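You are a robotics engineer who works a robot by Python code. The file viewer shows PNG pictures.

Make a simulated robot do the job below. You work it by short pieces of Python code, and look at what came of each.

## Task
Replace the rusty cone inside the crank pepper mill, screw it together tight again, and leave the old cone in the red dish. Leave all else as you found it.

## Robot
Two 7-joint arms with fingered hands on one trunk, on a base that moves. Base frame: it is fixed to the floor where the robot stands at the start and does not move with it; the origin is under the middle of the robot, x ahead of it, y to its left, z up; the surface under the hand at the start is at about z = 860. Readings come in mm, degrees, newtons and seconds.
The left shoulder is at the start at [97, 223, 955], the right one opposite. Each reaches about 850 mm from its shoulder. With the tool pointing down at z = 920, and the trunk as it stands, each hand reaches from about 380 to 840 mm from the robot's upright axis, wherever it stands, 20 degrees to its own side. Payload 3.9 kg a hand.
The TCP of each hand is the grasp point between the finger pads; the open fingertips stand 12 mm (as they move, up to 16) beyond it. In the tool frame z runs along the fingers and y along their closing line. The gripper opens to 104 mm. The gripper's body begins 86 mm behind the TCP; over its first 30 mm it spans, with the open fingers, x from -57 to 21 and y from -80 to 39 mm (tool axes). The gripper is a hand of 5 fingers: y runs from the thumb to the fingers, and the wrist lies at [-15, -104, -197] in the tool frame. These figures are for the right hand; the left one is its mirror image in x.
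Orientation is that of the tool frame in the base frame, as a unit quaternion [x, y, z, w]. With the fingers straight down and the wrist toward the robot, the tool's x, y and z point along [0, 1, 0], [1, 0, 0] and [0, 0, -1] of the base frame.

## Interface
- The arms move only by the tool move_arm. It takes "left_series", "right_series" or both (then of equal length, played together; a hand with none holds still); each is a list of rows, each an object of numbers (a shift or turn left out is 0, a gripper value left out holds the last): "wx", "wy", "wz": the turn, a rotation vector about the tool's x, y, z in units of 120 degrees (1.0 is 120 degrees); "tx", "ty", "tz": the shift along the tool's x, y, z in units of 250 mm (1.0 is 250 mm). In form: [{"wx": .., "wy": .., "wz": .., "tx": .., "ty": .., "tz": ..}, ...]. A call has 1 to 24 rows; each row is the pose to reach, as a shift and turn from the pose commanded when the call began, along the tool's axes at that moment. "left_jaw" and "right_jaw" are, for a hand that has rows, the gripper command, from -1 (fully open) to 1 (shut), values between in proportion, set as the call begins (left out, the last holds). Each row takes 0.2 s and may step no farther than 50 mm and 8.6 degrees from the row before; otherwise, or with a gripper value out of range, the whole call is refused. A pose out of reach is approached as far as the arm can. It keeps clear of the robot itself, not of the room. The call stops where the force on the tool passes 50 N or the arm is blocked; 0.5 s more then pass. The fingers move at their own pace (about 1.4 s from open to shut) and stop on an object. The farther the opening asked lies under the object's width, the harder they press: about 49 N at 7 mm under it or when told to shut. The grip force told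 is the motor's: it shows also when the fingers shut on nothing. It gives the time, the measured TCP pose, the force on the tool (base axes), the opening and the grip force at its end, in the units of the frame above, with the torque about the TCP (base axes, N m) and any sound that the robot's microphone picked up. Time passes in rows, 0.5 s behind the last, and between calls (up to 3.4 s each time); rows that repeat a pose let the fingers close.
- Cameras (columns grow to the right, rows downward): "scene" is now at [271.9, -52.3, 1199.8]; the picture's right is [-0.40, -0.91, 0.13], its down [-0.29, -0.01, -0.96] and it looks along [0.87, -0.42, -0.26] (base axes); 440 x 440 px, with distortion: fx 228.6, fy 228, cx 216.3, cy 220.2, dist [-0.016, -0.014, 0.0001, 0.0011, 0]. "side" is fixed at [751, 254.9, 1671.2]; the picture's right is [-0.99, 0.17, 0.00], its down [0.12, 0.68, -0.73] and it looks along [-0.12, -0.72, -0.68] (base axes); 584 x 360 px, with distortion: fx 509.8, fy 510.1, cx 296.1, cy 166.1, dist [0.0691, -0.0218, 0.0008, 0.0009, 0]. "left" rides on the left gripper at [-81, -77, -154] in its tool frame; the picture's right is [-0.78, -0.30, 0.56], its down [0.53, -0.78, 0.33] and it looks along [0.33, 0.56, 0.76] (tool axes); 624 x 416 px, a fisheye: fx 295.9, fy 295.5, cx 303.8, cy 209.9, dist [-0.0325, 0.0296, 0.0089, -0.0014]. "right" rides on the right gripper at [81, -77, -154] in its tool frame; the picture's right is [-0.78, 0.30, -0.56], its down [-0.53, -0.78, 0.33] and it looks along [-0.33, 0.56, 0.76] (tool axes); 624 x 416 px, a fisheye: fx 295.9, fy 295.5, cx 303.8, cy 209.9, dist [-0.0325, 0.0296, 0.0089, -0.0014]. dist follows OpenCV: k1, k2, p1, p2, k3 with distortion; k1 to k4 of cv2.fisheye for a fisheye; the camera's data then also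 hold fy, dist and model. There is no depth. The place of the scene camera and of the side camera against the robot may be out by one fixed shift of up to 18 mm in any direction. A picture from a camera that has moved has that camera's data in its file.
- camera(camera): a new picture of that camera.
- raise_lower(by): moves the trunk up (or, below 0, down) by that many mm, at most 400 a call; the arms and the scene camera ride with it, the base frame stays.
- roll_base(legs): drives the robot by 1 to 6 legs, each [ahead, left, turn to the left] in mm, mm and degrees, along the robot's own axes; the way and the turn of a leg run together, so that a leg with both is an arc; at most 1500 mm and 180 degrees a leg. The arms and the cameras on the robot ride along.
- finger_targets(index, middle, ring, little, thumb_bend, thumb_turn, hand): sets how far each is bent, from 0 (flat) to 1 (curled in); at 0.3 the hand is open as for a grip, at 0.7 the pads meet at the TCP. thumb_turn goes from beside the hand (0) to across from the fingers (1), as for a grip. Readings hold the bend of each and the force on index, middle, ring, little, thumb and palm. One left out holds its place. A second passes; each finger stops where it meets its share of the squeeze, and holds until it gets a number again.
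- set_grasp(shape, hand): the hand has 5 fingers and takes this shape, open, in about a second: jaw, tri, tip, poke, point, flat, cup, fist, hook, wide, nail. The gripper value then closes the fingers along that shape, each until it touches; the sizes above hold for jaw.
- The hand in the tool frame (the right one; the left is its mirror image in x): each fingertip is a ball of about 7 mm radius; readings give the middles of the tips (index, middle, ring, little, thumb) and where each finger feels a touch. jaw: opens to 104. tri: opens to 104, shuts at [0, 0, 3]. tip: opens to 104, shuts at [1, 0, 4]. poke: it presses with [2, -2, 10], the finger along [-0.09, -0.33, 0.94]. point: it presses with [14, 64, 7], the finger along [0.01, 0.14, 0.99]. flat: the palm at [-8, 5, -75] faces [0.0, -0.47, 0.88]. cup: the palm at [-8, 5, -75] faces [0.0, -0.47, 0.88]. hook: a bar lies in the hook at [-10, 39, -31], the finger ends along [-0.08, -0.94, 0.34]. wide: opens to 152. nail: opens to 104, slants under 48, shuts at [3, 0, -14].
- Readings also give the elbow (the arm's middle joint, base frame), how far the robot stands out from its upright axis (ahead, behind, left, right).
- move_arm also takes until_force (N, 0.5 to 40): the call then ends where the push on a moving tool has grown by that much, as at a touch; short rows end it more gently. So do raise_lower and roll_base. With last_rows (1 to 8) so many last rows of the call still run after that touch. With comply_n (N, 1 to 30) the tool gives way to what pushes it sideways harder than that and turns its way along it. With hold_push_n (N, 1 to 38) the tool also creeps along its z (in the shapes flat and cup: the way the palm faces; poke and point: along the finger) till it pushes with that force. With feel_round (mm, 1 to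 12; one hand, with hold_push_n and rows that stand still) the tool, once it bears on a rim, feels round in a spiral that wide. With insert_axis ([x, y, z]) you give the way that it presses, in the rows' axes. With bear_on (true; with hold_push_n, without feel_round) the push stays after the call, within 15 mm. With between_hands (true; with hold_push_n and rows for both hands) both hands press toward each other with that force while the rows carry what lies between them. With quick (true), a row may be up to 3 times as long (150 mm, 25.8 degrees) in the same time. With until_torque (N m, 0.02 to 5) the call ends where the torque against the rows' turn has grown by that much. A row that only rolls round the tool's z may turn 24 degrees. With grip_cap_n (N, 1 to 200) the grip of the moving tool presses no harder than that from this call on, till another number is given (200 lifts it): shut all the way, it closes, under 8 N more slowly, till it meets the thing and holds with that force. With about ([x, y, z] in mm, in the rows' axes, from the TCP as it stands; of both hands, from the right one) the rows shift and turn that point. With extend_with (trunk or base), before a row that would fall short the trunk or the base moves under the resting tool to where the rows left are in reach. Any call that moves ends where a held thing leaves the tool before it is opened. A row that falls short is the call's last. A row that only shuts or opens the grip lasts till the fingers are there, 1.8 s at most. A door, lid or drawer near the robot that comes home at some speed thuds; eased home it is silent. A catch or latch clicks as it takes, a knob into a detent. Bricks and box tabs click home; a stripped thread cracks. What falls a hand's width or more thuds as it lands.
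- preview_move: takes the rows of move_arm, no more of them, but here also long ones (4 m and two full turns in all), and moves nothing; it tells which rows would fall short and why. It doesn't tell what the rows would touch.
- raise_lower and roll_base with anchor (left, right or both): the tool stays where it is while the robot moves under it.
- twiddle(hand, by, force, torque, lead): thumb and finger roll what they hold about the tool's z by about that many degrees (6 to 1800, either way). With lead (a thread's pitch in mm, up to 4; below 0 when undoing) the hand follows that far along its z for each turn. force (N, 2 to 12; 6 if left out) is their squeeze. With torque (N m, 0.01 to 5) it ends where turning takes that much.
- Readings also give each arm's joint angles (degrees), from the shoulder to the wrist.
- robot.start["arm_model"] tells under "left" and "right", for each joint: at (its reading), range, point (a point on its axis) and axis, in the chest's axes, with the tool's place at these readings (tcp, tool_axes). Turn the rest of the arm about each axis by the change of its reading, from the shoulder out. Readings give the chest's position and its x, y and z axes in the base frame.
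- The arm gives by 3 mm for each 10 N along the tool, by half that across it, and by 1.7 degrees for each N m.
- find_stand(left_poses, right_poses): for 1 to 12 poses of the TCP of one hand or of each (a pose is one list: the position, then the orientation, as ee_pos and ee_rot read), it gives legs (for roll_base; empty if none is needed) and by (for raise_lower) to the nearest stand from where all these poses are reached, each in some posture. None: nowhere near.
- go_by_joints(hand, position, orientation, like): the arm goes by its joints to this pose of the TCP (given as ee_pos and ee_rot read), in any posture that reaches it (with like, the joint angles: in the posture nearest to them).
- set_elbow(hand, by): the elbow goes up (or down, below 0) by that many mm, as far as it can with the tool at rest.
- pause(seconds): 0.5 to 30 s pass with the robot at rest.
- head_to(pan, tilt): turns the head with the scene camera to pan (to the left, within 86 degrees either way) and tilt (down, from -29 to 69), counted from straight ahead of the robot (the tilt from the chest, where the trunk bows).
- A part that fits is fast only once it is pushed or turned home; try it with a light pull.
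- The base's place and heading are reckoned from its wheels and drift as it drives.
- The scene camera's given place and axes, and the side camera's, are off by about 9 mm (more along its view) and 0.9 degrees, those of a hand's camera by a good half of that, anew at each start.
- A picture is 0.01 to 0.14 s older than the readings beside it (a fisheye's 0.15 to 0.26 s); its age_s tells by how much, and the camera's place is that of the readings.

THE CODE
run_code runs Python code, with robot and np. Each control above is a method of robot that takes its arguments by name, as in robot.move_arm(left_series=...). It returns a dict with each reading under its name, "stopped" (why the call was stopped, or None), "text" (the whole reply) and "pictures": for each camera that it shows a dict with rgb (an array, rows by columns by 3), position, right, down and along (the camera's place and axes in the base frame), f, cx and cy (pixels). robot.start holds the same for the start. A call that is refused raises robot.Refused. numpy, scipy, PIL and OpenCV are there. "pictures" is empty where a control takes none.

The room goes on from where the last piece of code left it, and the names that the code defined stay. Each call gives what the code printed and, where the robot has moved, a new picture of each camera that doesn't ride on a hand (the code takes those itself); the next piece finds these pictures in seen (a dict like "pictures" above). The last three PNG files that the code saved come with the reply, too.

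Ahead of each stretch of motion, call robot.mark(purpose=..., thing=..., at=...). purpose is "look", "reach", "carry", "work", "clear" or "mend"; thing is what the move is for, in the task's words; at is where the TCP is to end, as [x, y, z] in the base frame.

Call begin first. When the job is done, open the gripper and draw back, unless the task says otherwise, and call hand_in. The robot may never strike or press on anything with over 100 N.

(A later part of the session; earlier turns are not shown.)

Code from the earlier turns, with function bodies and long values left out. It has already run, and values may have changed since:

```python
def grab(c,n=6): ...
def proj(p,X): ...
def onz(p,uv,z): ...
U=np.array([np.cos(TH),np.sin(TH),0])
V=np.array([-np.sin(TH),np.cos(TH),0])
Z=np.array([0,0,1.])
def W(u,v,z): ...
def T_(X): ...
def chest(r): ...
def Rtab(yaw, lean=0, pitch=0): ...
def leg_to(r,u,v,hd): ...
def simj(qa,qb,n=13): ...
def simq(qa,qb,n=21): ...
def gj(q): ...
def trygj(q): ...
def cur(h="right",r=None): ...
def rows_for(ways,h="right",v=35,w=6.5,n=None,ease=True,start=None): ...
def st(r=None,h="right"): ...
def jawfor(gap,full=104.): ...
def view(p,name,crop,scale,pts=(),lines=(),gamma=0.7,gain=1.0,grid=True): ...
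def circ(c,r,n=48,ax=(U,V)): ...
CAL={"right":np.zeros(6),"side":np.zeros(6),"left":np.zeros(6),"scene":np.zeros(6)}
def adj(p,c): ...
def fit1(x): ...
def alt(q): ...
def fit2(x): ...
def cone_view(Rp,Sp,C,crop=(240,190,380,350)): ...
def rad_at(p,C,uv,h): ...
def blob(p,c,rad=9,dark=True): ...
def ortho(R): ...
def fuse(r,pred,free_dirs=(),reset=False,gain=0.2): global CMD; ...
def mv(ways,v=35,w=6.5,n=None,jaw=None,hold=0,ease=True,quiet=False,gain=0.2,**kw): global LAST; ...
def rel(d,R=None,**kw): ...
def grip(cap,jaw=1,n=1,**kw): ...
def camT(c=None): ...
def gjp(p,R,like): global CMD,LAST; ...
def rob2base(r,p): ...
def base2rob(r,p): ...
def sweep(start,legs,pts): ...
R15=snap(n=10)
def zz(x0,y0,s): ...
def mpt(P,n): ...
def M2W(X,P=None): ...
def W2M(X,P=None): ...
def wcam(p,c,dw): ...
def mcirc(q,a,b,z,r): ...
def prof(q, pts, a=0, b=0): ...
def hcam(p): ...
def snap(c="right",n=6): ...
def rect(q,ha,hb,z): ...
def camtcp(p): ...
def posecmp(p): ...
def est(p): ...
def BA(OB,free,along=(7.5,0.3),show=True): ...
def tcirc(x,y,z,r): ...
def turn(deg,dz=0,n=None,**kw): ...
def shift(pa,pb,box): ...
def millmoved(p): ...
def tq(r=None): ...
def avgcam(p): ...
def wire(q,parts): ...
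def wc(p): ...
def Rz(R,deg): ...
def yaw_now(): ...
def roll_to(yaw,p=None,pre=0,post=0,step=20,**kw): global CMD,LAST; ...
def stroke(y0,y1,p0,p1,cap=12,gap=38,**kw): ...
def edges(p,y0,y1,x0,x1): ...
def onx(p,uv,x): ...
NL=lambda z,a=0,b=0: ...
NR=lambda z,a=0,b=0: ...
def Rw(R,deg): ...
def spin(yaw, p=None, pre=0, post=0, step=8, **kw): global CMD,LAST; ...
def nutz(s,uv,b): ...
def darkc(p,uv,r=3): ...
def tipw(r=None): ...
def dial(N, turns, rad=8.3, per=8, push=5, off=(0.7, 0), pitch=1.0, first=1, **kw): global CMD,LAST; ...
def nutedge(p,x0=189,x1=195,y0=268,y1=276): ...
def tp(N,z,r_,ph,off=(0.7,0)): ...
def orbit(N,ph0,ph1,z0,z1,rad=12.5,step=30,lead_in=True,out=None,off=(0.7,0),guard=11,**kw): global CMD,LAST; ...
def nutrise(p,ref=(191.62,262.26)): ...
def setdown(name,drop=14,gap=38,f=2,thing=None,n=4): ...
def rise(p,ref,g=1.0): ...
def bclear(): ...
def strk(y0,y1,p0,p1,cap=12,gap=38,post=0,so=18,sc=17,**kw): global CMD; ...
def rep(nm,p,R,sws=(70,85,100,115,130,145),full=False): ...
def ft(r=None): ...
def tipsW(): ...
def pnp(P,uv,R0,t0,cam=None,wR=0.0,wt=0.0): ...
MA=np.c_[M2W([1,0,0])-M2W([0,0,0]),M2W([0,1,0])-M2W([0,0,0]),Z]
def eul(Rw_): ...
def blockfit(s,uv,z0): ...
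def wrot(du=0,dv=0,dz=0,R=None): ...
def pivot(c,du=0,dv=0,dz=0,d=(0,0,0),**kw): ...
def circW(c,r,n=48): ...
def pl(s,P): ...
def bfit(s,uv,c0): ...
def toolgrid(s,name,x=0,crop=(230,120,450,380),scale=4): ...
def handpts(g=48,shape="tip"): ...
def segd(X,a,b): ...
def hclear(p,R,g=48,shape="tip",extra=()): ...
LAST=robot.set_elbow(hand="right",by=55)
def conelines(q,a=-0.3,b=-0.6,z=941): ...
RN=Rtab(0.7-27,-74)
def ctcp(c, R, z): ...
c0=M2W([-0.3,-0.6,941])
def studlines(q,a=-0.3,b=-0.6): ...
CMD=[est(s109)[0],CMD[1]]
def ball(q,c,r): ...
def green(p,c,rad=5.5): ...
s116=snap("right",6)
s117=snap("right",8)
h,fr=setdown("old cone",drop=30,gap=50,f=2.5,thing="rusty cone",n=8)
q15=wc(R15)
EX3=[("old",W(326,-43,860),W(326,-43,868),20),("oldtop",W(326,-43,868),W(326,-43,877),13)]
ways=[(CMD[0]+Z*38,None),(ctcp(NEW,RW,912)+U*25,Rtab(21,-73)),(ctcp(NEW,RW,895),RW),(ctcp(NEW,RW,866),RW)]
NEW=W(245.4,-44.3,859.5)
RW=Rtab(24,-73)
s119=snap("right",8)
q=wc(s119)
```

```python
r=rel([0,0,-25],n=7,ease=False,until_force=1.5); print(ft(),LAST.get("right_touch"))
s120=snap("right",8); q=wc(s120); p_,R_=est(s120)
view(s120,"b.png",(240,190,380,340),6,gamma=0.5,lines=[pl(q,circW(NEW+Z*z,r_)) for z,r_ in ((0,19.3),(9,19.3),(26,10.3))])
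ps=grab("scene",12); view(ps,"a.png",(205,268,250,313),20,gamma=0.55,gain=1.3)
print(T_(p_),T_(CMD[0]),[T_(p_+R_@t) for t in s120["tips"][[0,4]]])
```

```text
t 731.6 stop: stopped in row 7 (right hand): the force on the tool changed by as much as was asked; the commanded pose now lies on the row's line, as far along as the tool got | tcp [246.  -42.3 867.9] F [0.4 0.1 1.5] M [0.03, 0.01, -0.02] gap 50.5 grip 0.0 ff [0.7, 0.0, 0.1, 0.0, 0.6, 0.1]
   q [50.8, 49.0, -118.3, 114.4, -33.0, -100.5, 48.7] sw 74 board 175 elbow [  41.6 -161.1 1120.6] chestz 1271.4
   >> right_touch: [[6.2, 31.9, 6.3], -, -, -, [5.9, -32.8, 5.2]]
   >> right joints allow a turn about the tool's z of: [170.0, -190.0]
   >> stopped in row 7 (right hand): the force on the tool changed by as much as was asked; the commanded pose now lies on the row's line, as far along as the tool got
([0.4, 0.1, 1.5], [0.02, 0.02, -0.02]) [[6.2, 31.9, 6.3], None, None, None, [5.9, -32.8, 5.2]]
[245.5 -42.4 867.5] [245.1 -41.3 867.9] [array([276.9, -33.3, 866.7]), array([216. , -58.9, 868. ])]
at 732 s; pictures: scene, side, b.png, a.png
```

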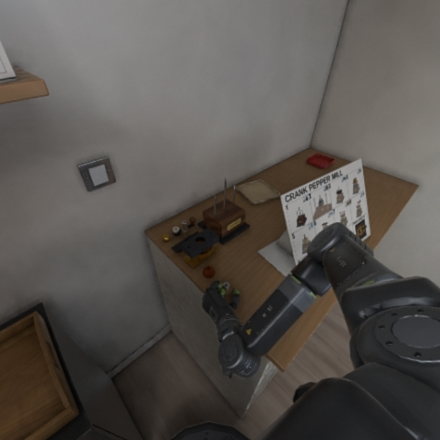

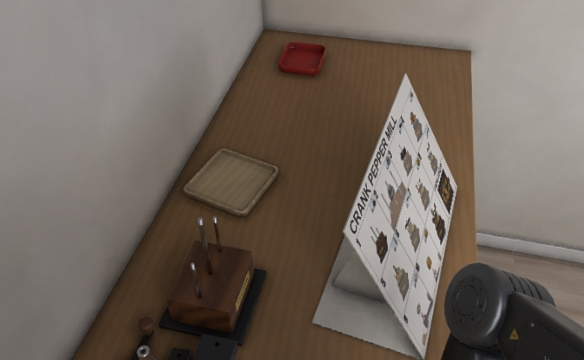

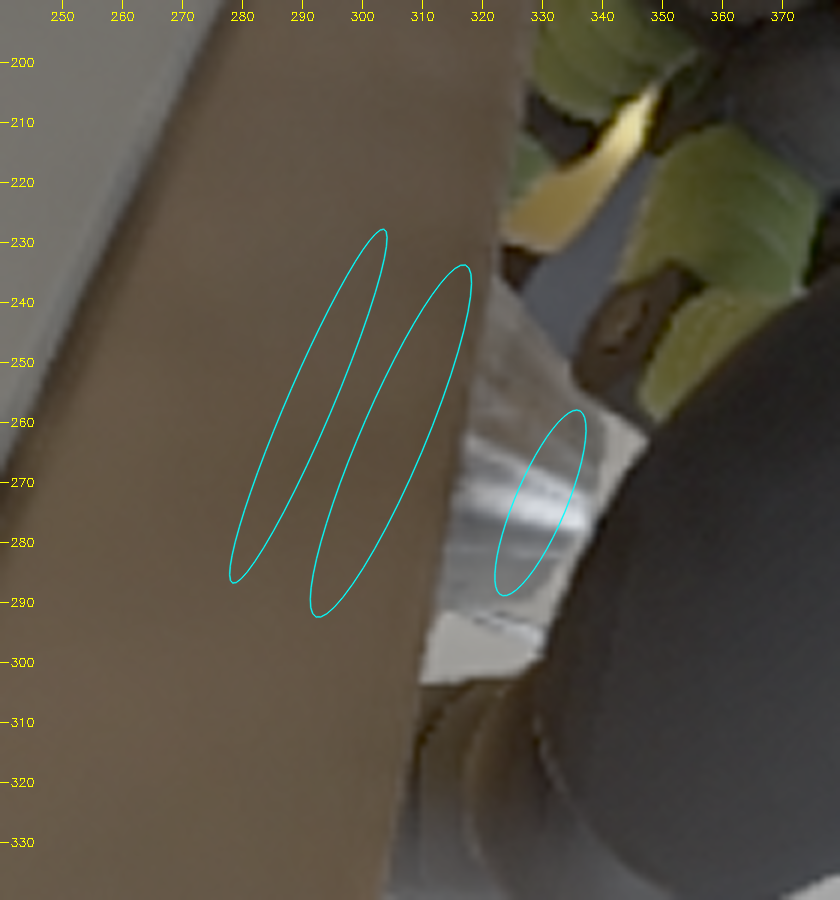

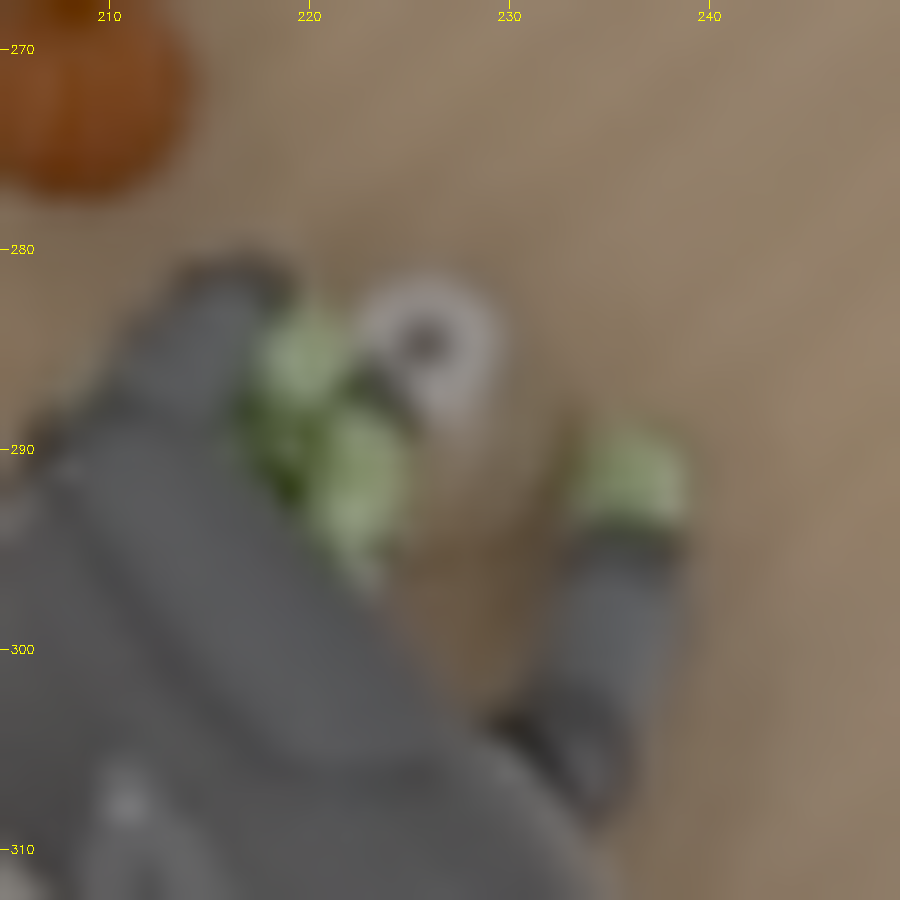

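```python
qc=adj(ps,CAL["scene"]); a_=proj(qc,NEW+Z*26); b_=proj(qc,p_+R_@s120["tips"][4]); print(a_,b_,b_-a_,np.array([236.1,291.3])-[225.7,284.7])
hh=-0.407*U+0.914*V; print(proj(qc,p_+R_@s120["tips"][4]+hh)-b_)
r=rel(hh*1.8+Z*0.3,n=1,ease=False,quiet=True)
robot.mark(purpose="reach",thing="new cone",at=CMD[0].tolist())
r=grip(27,n=8); print(ft(),LAST["right_touch"])
s121=snap("right",6); view(s121,"b.png",(240,190,380,340),6,gamma=0.5); print(T_(est(s121)[0]))
```

```text
[229.1 287.8] [239.4 294.6] [10.3  6.8] [10.4  6.6]
[-0.1  0.3]
t 734.9 stop: None | tcp [245.3 -40.  867.5] F [0.1 0.1 0.9] M [-0.03, 0.01, 0.03] gap 31.4 grip 11.9 ff [13.9, 0.0, 0.1, 0.0, 14.0, 0.0]
   q [50.6, 48.7, -118.1, 114.4, -32.9, -100.7, 48.4] sw 75 board 174 elbow [  43.1 -155.9 1118.9] chestz 1271.4
   >> right_touch: [[0.3, 17.0, 3.1], -, -, -, [0.5, -22.8, 2.6]]
   >> right joints allow a turn about the tool's z of: [170.0, -190.0]
   tips [0.3, 20.9, 3.4] [-0.9, -27.0, 3.3]
([0.1, 0.1, 0.9], [-0.03, -0.0, 0.03]) [[0.3, 17.0, 3.1], None, None, None, [0.5, -22.8, 2.6]]
[245.5 -39.8 867.2]
at 735 s; pictures: scene, side, b.png
```

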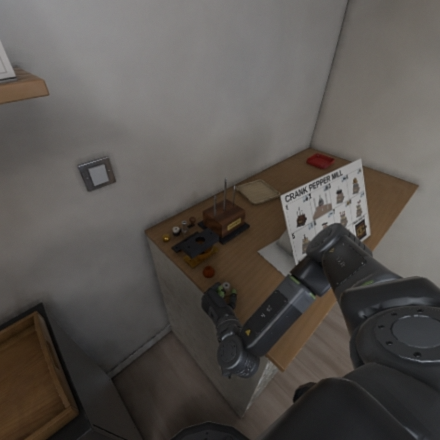

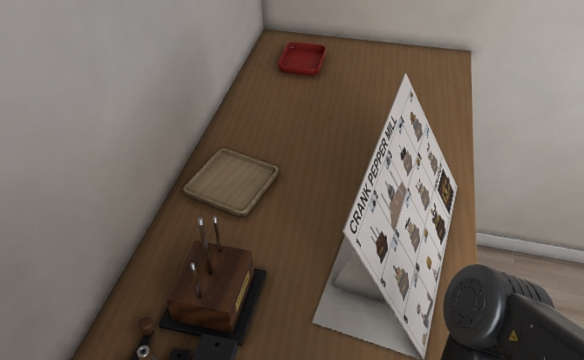

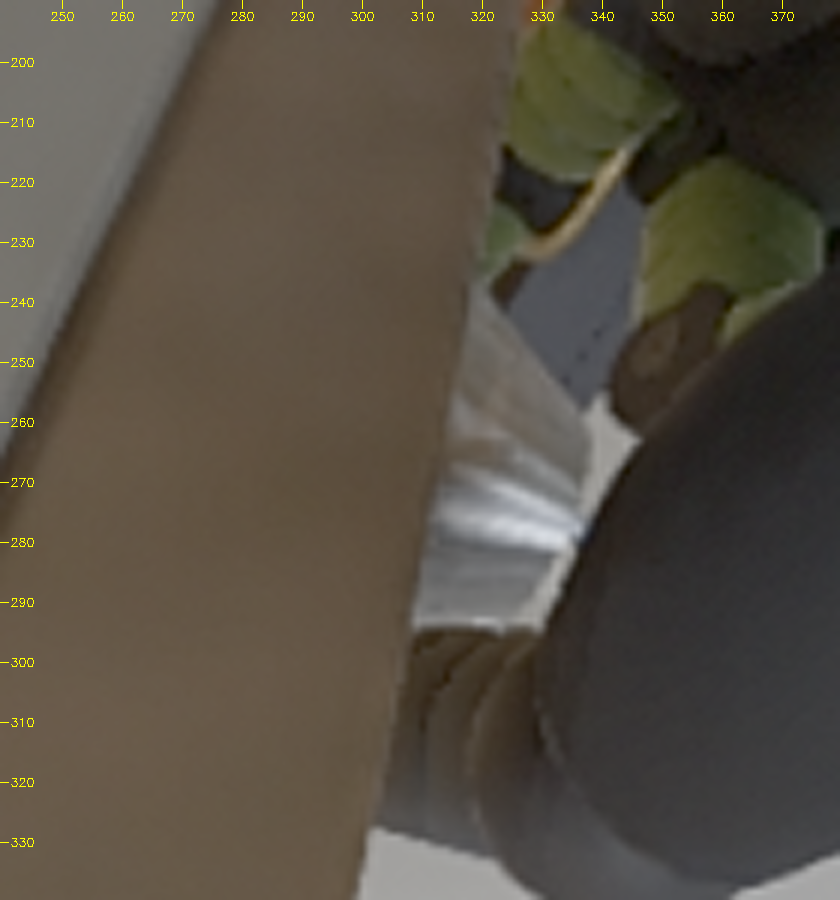

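```python
robot.mark(purpose="carry",thing="new cone",at=ctcp(c0,RN,950).tolist())
r=rel([0,0,40],n=5); print(ft(),LAST["right_fingertips"][0],LAST["right_fingertips"][4])
s122=snap("right",8); view(s122,"b.png",(220,190,360,320),6,gamma=0.5)
```

```text
t 736.4 stop: None | tcp [246.6 -40.8 905.3] F [ 0.2 -0.7 -1.6] M [-0.03, 0.0, 0.01] gap 30.4 grip 27.1 ff [25.3, 0.0, 0.1, 0.0, 25.2, 0.0]
   q [53.2, 52.0, -116.8, 121.5, -32.6, -102.1, 43.9] sw 77 board 182 elbow [  35.5 -171.7 1136.4] chestz 1271.4
   >> right_touch: [[2.2, 17.6, 3.3], -, -, -, [-2.3, -19.8, 3.3]]
   >> right joints allow a turn about the tool's z of: [180.0, -190.0]
([0.2, -0.7, -1.6], [-0.03, -0.01, 0.01]) [1.9, 21.4, 4.2] [-1.2, -25.0, 3.0]
at 736 s; pictures: scene, side, b.png
```

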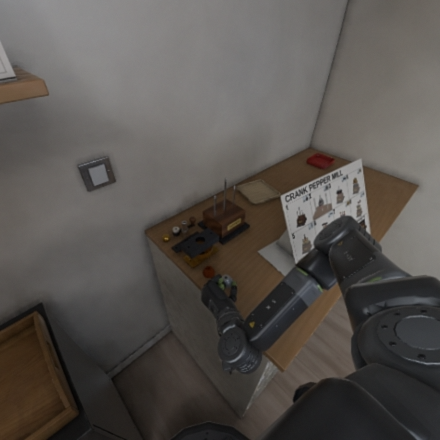

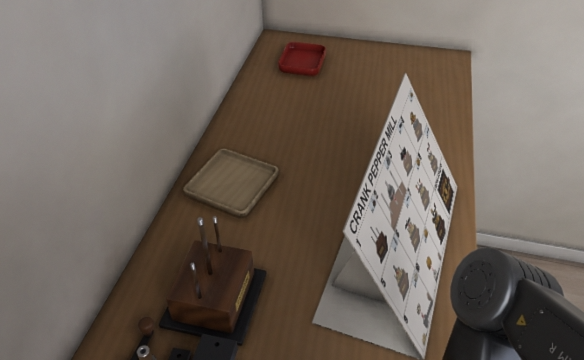

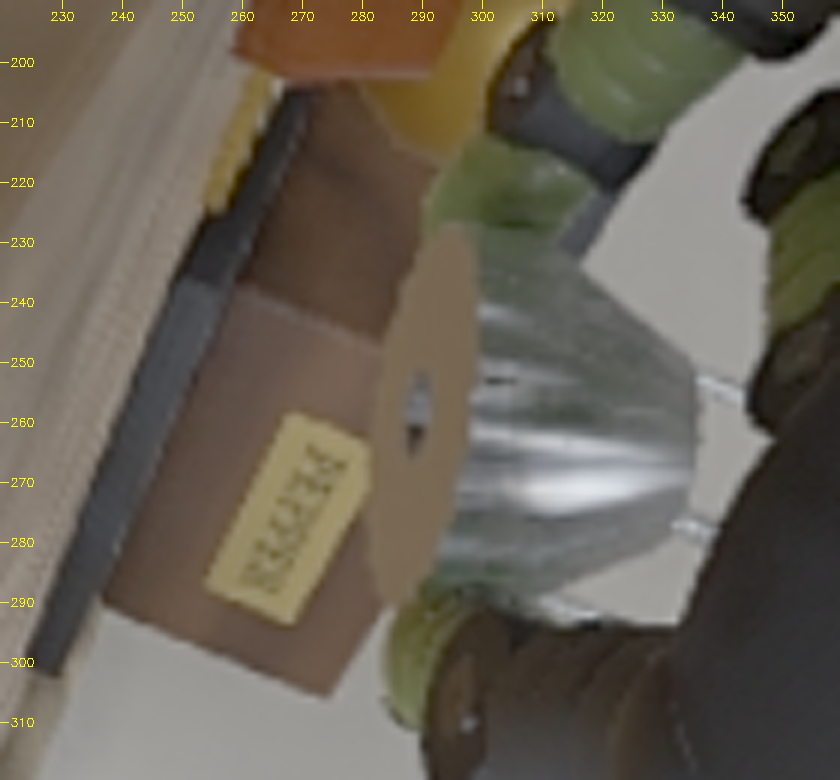

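```python
robot.mark(purpose="mend",thing="new cone",at=(CMD[0]-Z*27).tolist())
r=rel([0,0,-27],n=3,ease=False,quiet=True)
r=mv([(CMD[0],None)],n=3,ease=False,gain=0,grip_cap_n=12); print(ft(),LAST["right_fingertips"][0],LAST["right_fingertips"][4])
s123=snap("right",8); view(s123,"b.png",(220,190,360,320),6,gamma=0.5)
```

```text
t 738.6 stop: None | tcp [243.9 -40.7 877.1] F [-0.3 -1.1 -3.1] M [-0.01, -0.05, -0.01] gap 31.9 grip 13.2 ff [11.9, 0.0, 0.1, 0.0, 11.9, 0.0]
   q [51.0, 49.7, -117.9, 116.6, -33.4, -101.6, 47.1] sw 75 board 176 elbow [  39.8 -163.8 1125.1] chestz 1271.6
   >> right_touch: [[1.1, 17.6, 3.9], -, -, -, [-2.7, -20.7, 2.9]]
   >> right joints allow a turn about the tool's z of: [170.0, -190.0]
([-0.3, -1.1, -3.1], [0.01, -0.05, -0.01]) [0.9, 20.5, 4.1] [-2.8, -25.2, 2.9]
at 739 s; pictures: scene, side, b.png
```

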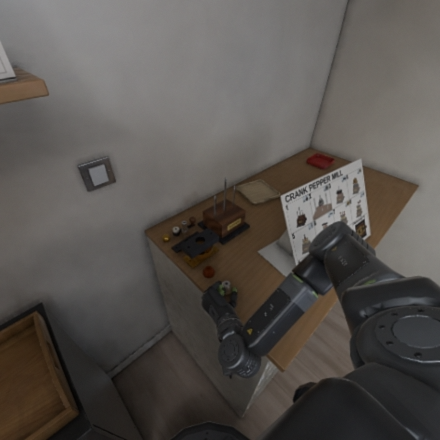

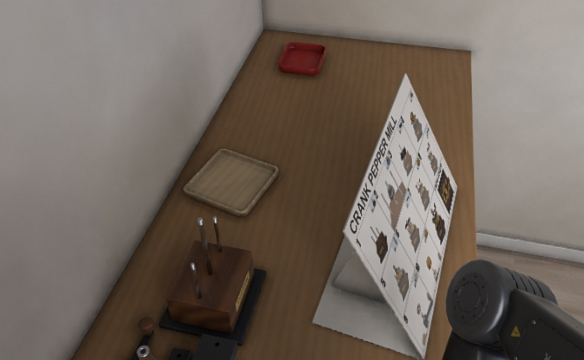

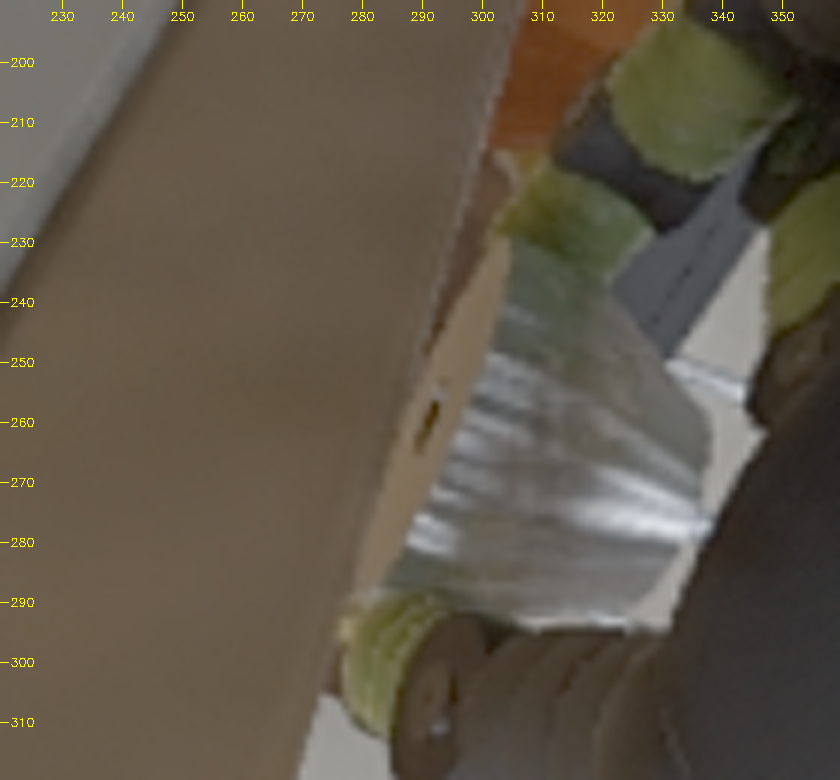

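```python
ptop=(est(s117)[0]+est(s116)[0]+Z*24)/2; print(W2M(est(s117)[0]),W2M(est(s116)[0]),W2M(ptop))
robot.mark(purpose="carry",thing="new cone",at=ctcp(c0,RN,950).tolist())
ways=[(CMD[0]+Z*70+U*8,Rtab(21,-73)),(W(330,-100,1060),Rtab(3,-73.5)),(W(430,-205,1115),Rtab(-19,-74)),(ptop+Z*8,RN),(ptop-Z*1.5,RN)]
r=mv(ways,v=32,w=5,gain=0.3,hold=1); print(ft(),LAST["right_fingertips"][0],LAST["right_fingertips"][4])
s124=snap("right",10); view(s124,"b.png",(240,210,350,310),8,gamma=0.5); view(s117,"a.png",(240,210,350,310),8,gamma=0.5); print(W2M(est(s124)[0]),W2M(CMD[0]))
p124=grab("side",10); view(p124,"c.png",(165,185,235,255),12,gamma=0.55,gain=1.3)
```

```text
[   3.     2.6 1100. ] [   4.1    2.  1076.6] [   3.6    2.3 1100.3]
t 742.1 stop: None | tcp [ 463.8 -238.1 1095.2] F [ 0.2 -0.3 -1.1] M [0.01, 0.02, 0.03] gap 33.1 grip 12.2 ff [10.5, 0.0, 0.0, 0.0, 10.4, 0.0]
   q [79.3, 32.1, -89.4, 55.5, 8.8, -93.4, 20.4] sw 89 board 160 elbow [ 161.1  -92.5 1215.7] chestz 1269.8
   >> right_touch: [[1.4, 18.1, 4.0], -, -, -, [0.4, -20.8, 3.2]]
   >> right joints allow a turn about the tool's z of: [50.0, -60.0]
([0.2, -0.3, -1.1], [0.0, 0.02, 0.03]) [1.0, 22.1, 3.2] [-0.9, -26.1, 3.3]
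[   2.7    1.3 1094.5] [   3.1    1.6 1097.7]
at 742 s; pictures: scene, side, b.png, a.png, c.png
```

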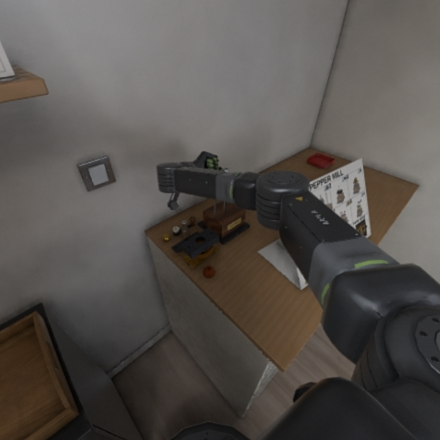

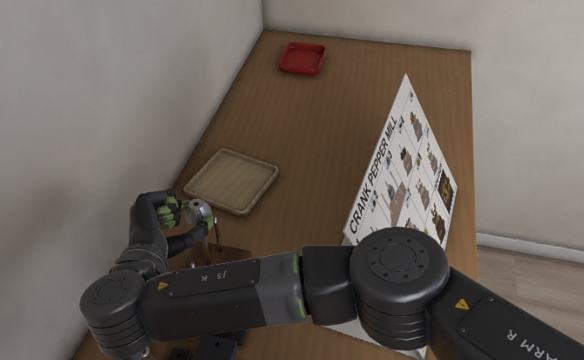

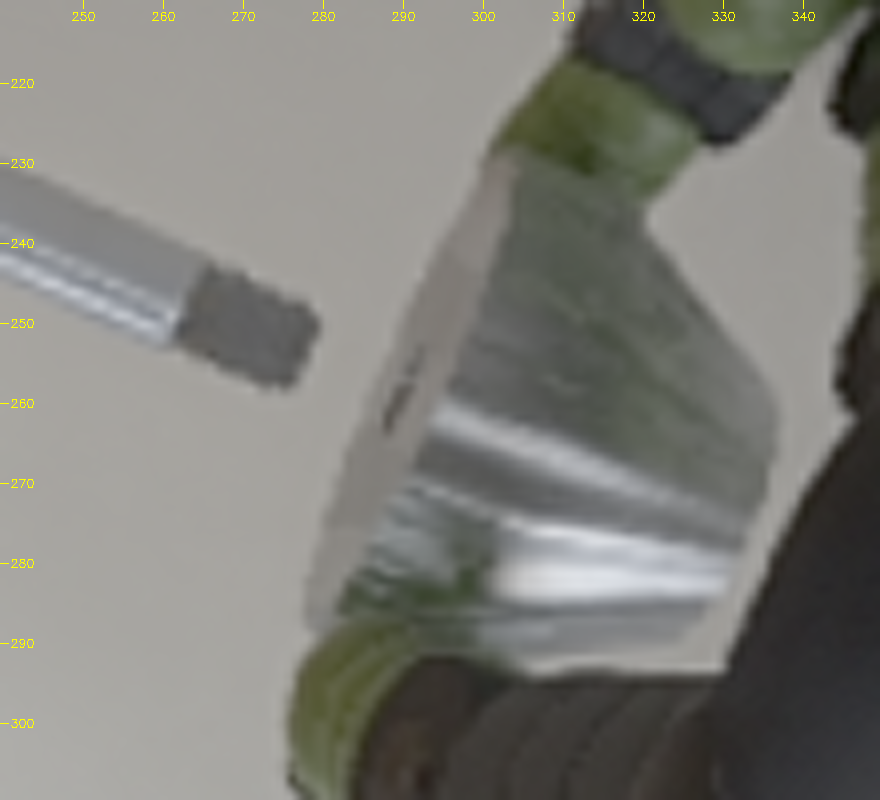

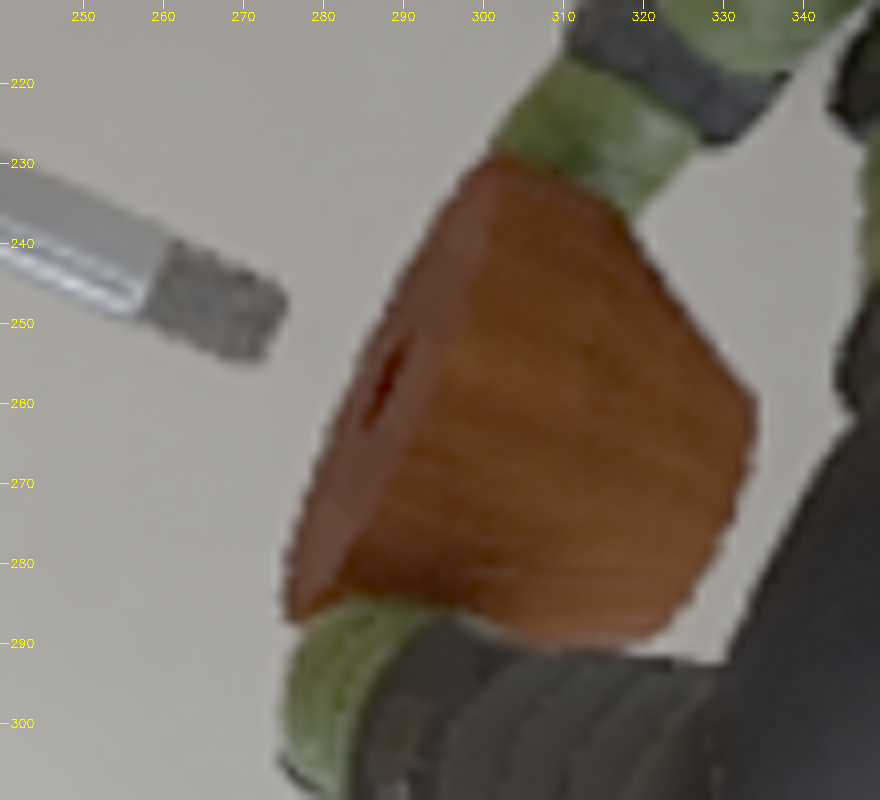

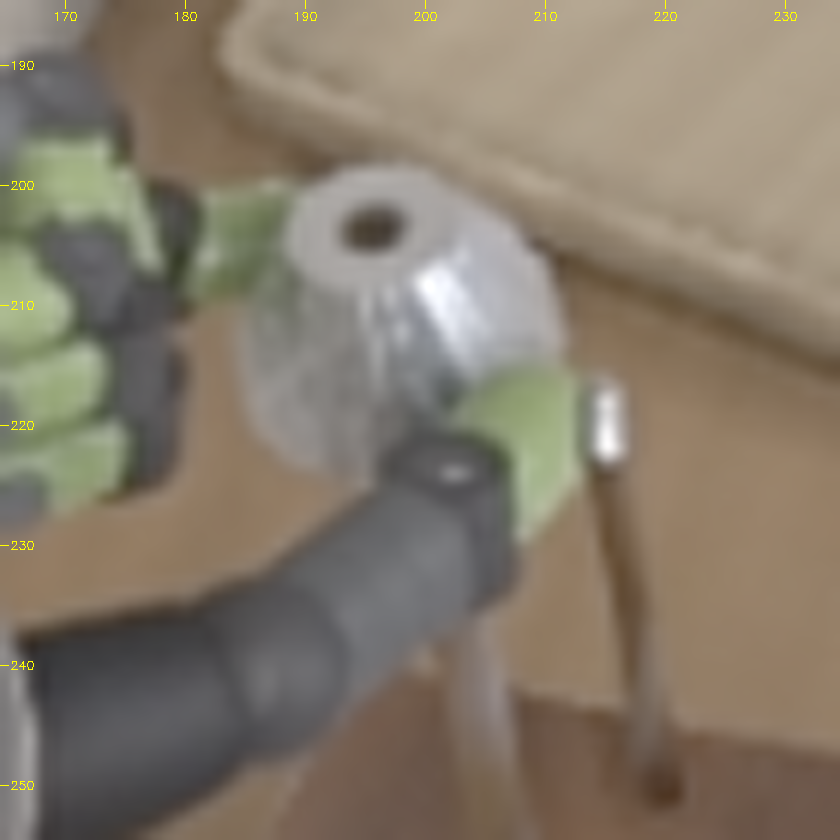

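```python
r=rel([0,0,-22],n=11,ease=False,until_force=2.2); print(ft(),LAST["right_fingertips"][0],LAST["right_fingertips"][4])
s125=snap("right",8); view(s125,"b.png",(240,210,350,310),8,gamma=0.5); print(W2M(est(s125)[0]),W2M(CMD[0]))
p125=grab("side",8); view(p125,"c.png",(165,185,235,255),12,gamma=0.55,gain=1.3)
```

```text
t 743.9 stop: stopped in row 7 (right hand): the force on the tool changed by as much as was asked; the commanded pose now lies on the row's line, as far along as the tool got | tcp [ 467.  -238.4 1087. ] F [ 0.1 -0.6  0.5] M [0.04, -0.01, 0.02] gap 33.0 grip 12.1 ff [10.8, 0.0, 0.0, 0.0, 10.5, 0.0]
   q [78.5, 31.5, -89.3, 54.1, 8.4, -92.5, 20.9] sw 89 board 160 elbow [ 162.7  -89.2 1210.7] chestz 1269.8
   >> right_touch: [[-0.1, 17.7, 3.4], -, -, -, [0.0, -19.6, 2.2]]
   >> right joints allow a turn about the tool's z of: [50.0, -60.0]
   >> stopped in row 7 (right hand): the force on the tool changed by as much as was asked; the commanded pose now lies on the row's line, as far along as the tool got
([0.1, -0.6, 0.5], [0.04, 0.01, 0.02]) [1.0, 22.1, 3.2] [-0.9, -26.1, 3.3]
[   5.2    1.  1087.4] [   3.1    1.6 1087. ]
at 744 s; pictures: scene, side, b.png, c.png
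```

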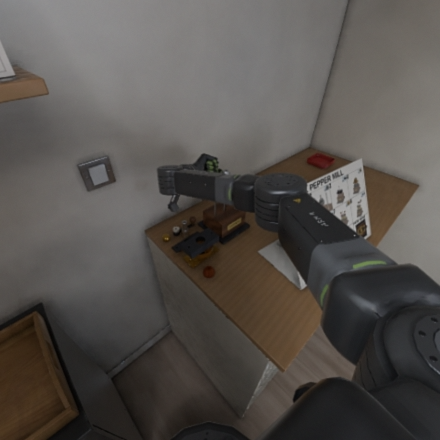

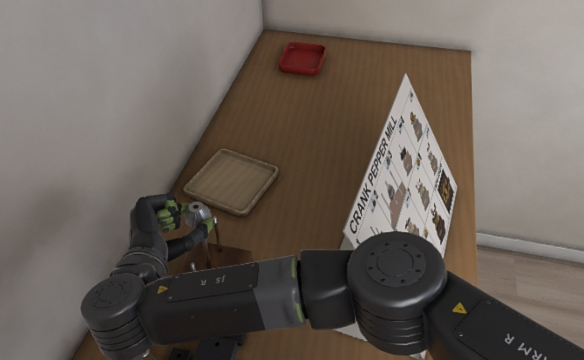

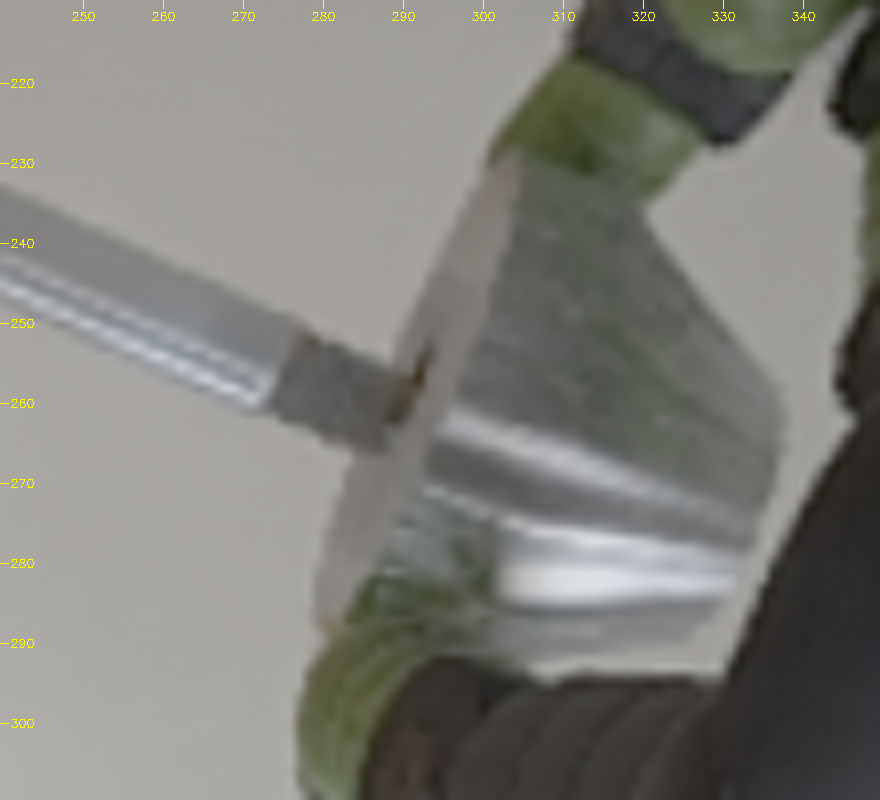

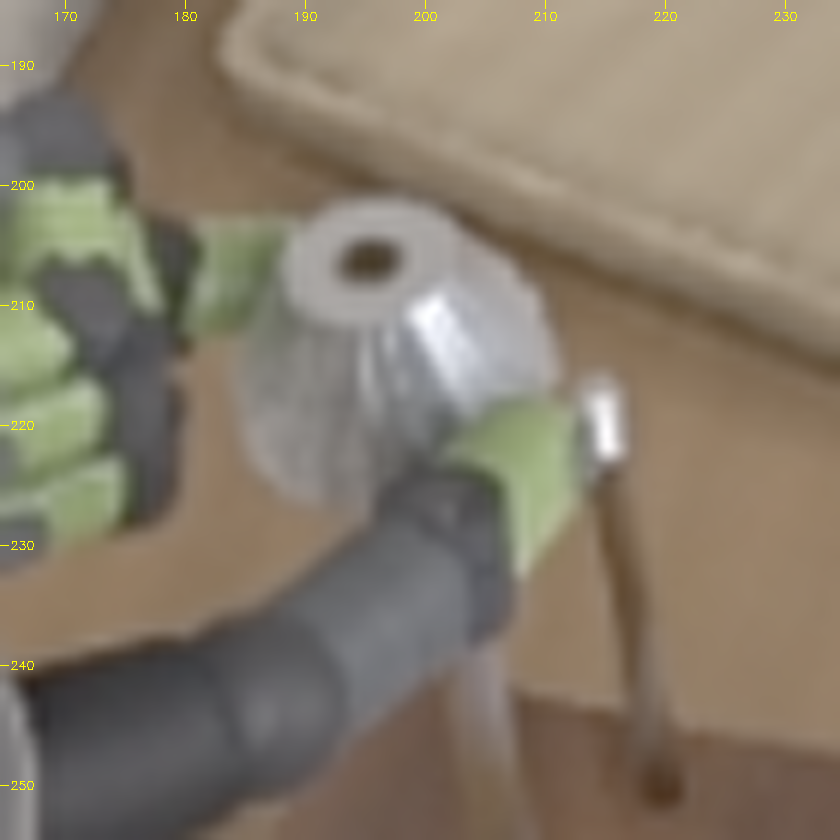

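```python
r=rel(MA@np.array([-2.0,1.8,-0.8]),n=3,ease=False,until_force=3); print(ft())
s126=snap("right",8); view(s126,"b.png",(240,210,350,310),8,gamma=0.5); print(W2M(est(s126)[0]),W2M(CMD[0]))
p126=grab("side",8); view(p126,"c.png",(165,185,235,255),12,gamma=0.55,gain=1.3)
```

```text
t 744.7 stop: None | tcp [ 465.7 -236.1 1087.9] F [-0.  -0.7  0.9] M [-0.01, 0.02, -0.01] gap 32.7 grip 12.5 ff [11.5, 0.0, 0.0, 0.1, 10.4, 0.0]
   q [78.4, 31.6, -89.3, 54.5, 8.3, -92.8, 21.0] sw 89 board 160 elbow [ 159.1  -92.8 1211.6] chestz 1269.8
   >> right_touch: [[1.2, 17.3, 3.4], -, -, -, [-0.8, -20.5, 3.1]]
   >> right joints allow a turn about the tool's z of: [50.0, -60.0]
([-0.0, -0.7, 0.9], [-0.02, 0.01, -0.01])
[   4.2    2.5 1087.3] [   1.1    3.4 1086.2]
at 745 s; pictures: scene, side, b.png, c.png
```

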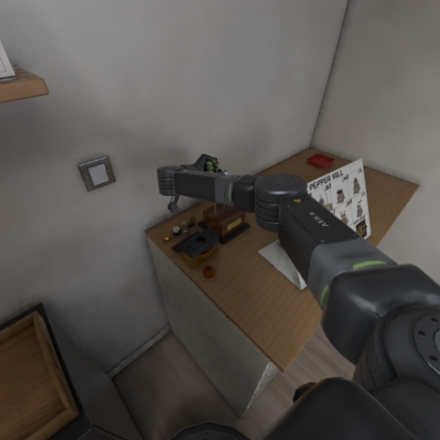

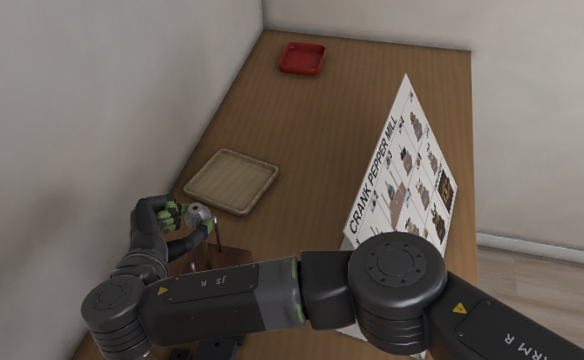

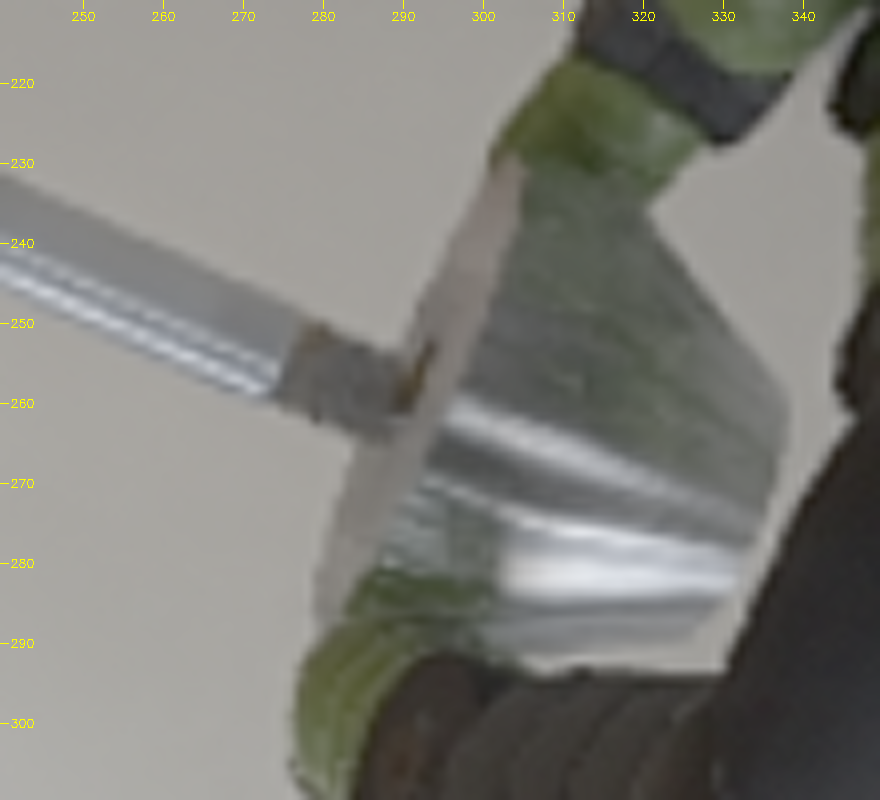

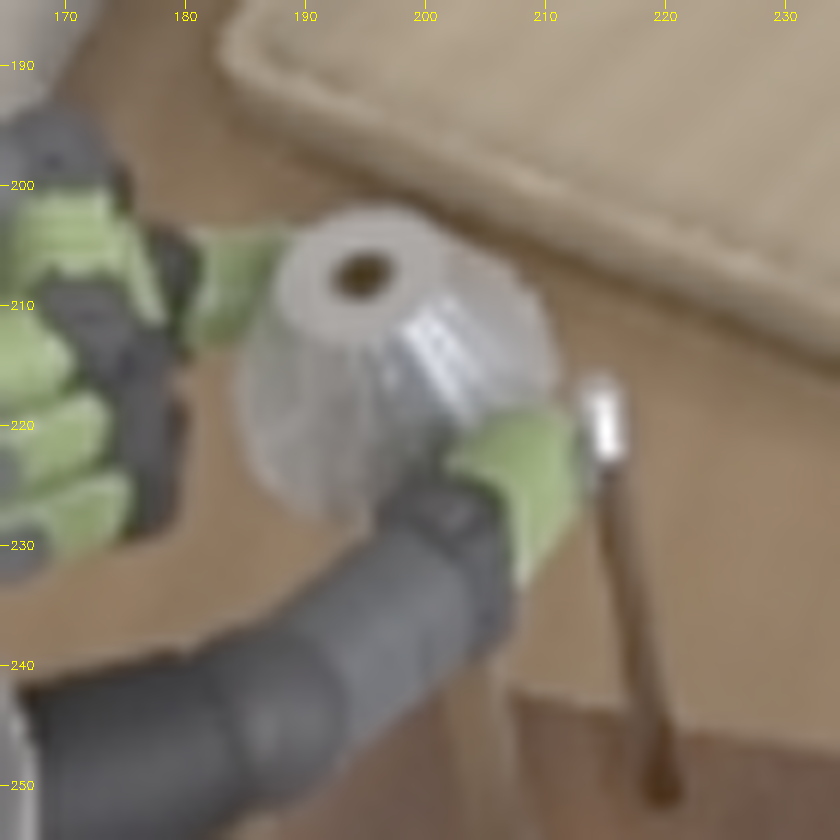

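```python
r=rel(MA@np.array([-0.3,0,3.5]),n=2,ease=False); print(ft())
s127=snap("right",8); view(s127,"b.png",(255,225,335,295),11,gamma=0.5); print(W2M(est(s127)[0]),W2M(CMD[0]))
p127=grab("side",8); view(p127,"c.png",(165,185,235,255),12,gamma=0.55,gain=1.3); print([darkc(p_,(195.3,206),4) for p_ in (p124,p125,p126,p127)])
```

```text
t 746.3 stop: None | tcp [ 463.3 -236.2 1091. ] F [-0.5  0.1 -1. ] M [0.01, -0.05, 0.06] gap 32.6 grip 12.2 ff [10.6, 0.0, 0.0, 0.0, 10.6, 0.0]
   q [78.6, 32.4, -89.1, 55.9, 8.3, -93.6, 20.8] sw 90 board 158 elbow [ 162.2  -96.2 1215.1] chestz 1269.8
   >> right_touch: [[0.7, 17.5, 4.1], -, -, -, [2.1, -19.7, 3.4]]
   >> right joints allow a turn about the tool's z of: [50.0, -60.0]
([-0.5, 0.1, -1.0], [0.03, -0.04, 0.06])
[   1.8    2.2 1090.5] [   0.8    3.4 1089.7]
[array([195.7, 203.6]), array([195.3, 206.4]), array([194.7, 207.6]), array([196.6, 206.7])]
at 746 s; pictures: scene, side, b.png, c.png
```

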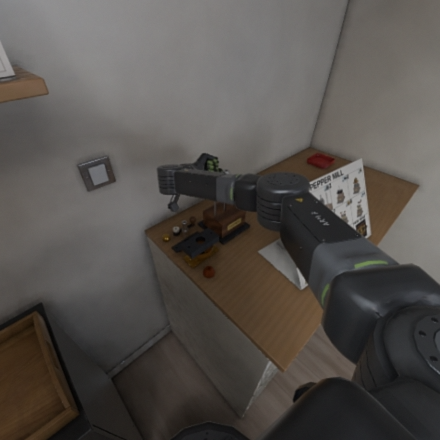

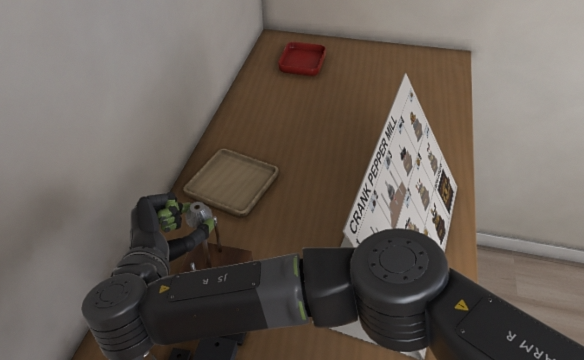

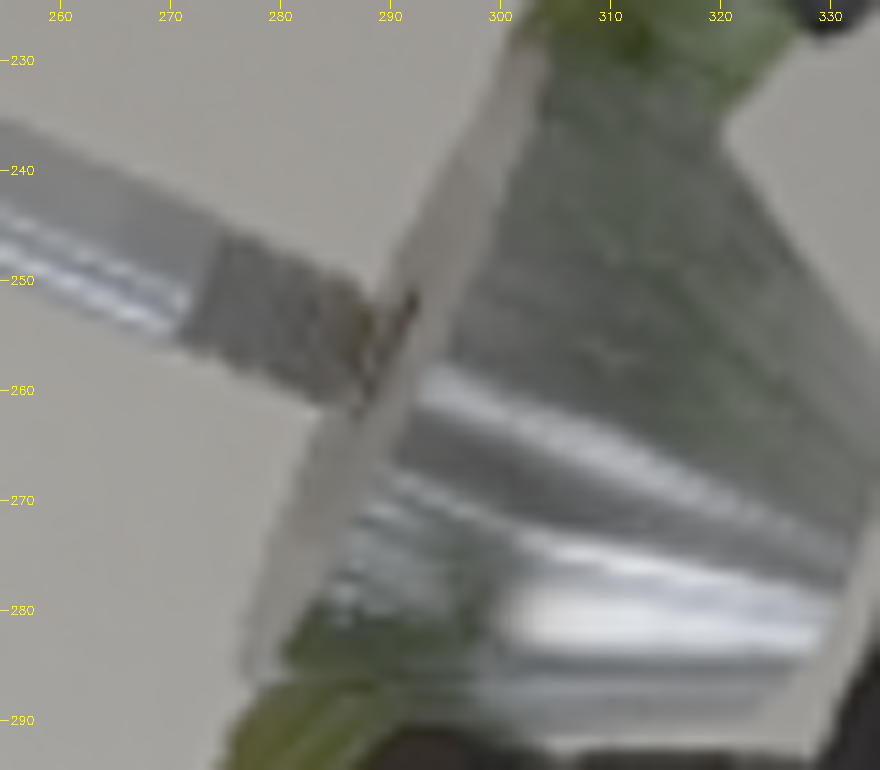

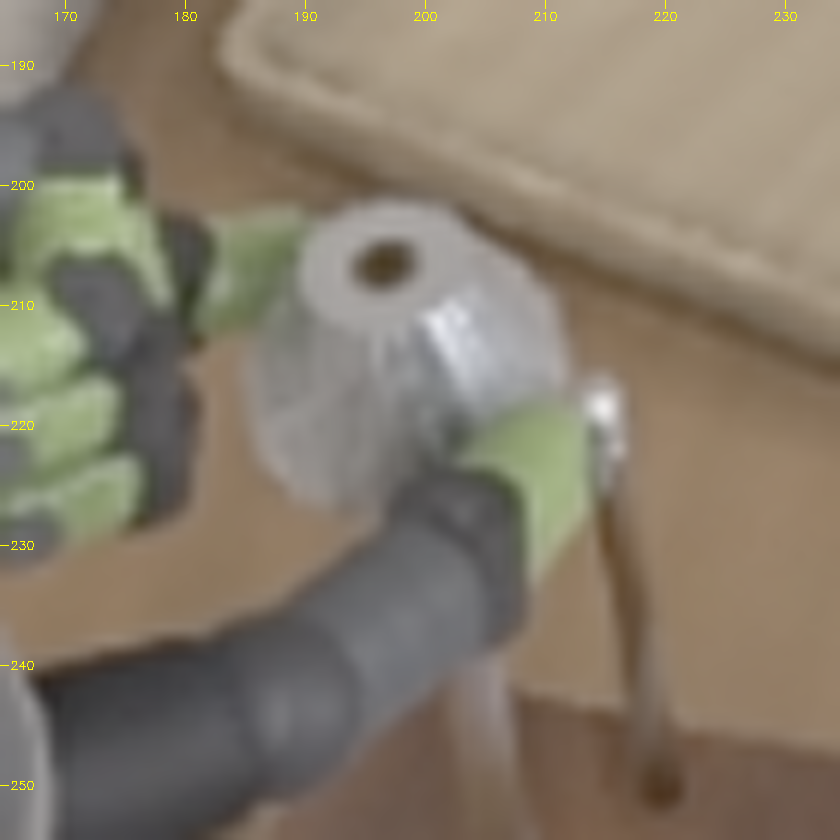

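```python
p0=CMD[0].copy()
r=mv([(p0+MA@np.array([-1.2,0,-2]),None),(p0+MA@np.array([-1.2,0,-18]),None)],n=9,ease=False,until_force=2.8,gain=0); print(ft())
s128=snap("right",8); view(s128,"b.png",(255,225,335,295),11,gamma=0.5); print(W2M(est(s128)[0]),W2M(CMD[0]))
p128=grab("side",8); view(p128,"c.png",(165,185,235,255),12,gamma=0.55,gain=1.3)
```

```text
t 747.6 stop: stopped in row 4 (right hand): the force on the tool changed by as much as was asked; the commanded pose now lies on the row's line, as far along as the tool got | tcp [ 462.1 -235.1 1088.2] F [ 1.   0.3 -0.1] M [-0.03, -0.01, -0.03] gap 32.6 grip 12.3 ff [11.2, 0.1, 0.1, 0.1, 10.4, 0.0]
   q [78.2, 32.4, -89.0, 56.1, 8.1, -93.6, 21.0] sw 90 board 157 elbow [ 159.6  -94.5 1212.6] chestz 1269.8
   >> right_touch: [[1.1, 17.8, 3.9], -, -, -, [-0.1, -20.4, 2.7]]
   >> right joints allow a turn about the tool's z of: [50.0, -60.0]
   >> stopped in row 4 (right hand): the force on the tool changed by as much as was asked; the commanded pose now lies on the row's line, as far along as the tool got
([1.0, 0.3, -0.1], [-0.02, -0.02, -0.03])
[   0.4    3.  1088.2] [   0.4    3.1 1088.2]
at 748 s; pictures: scene, side, b.png, c.png
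```

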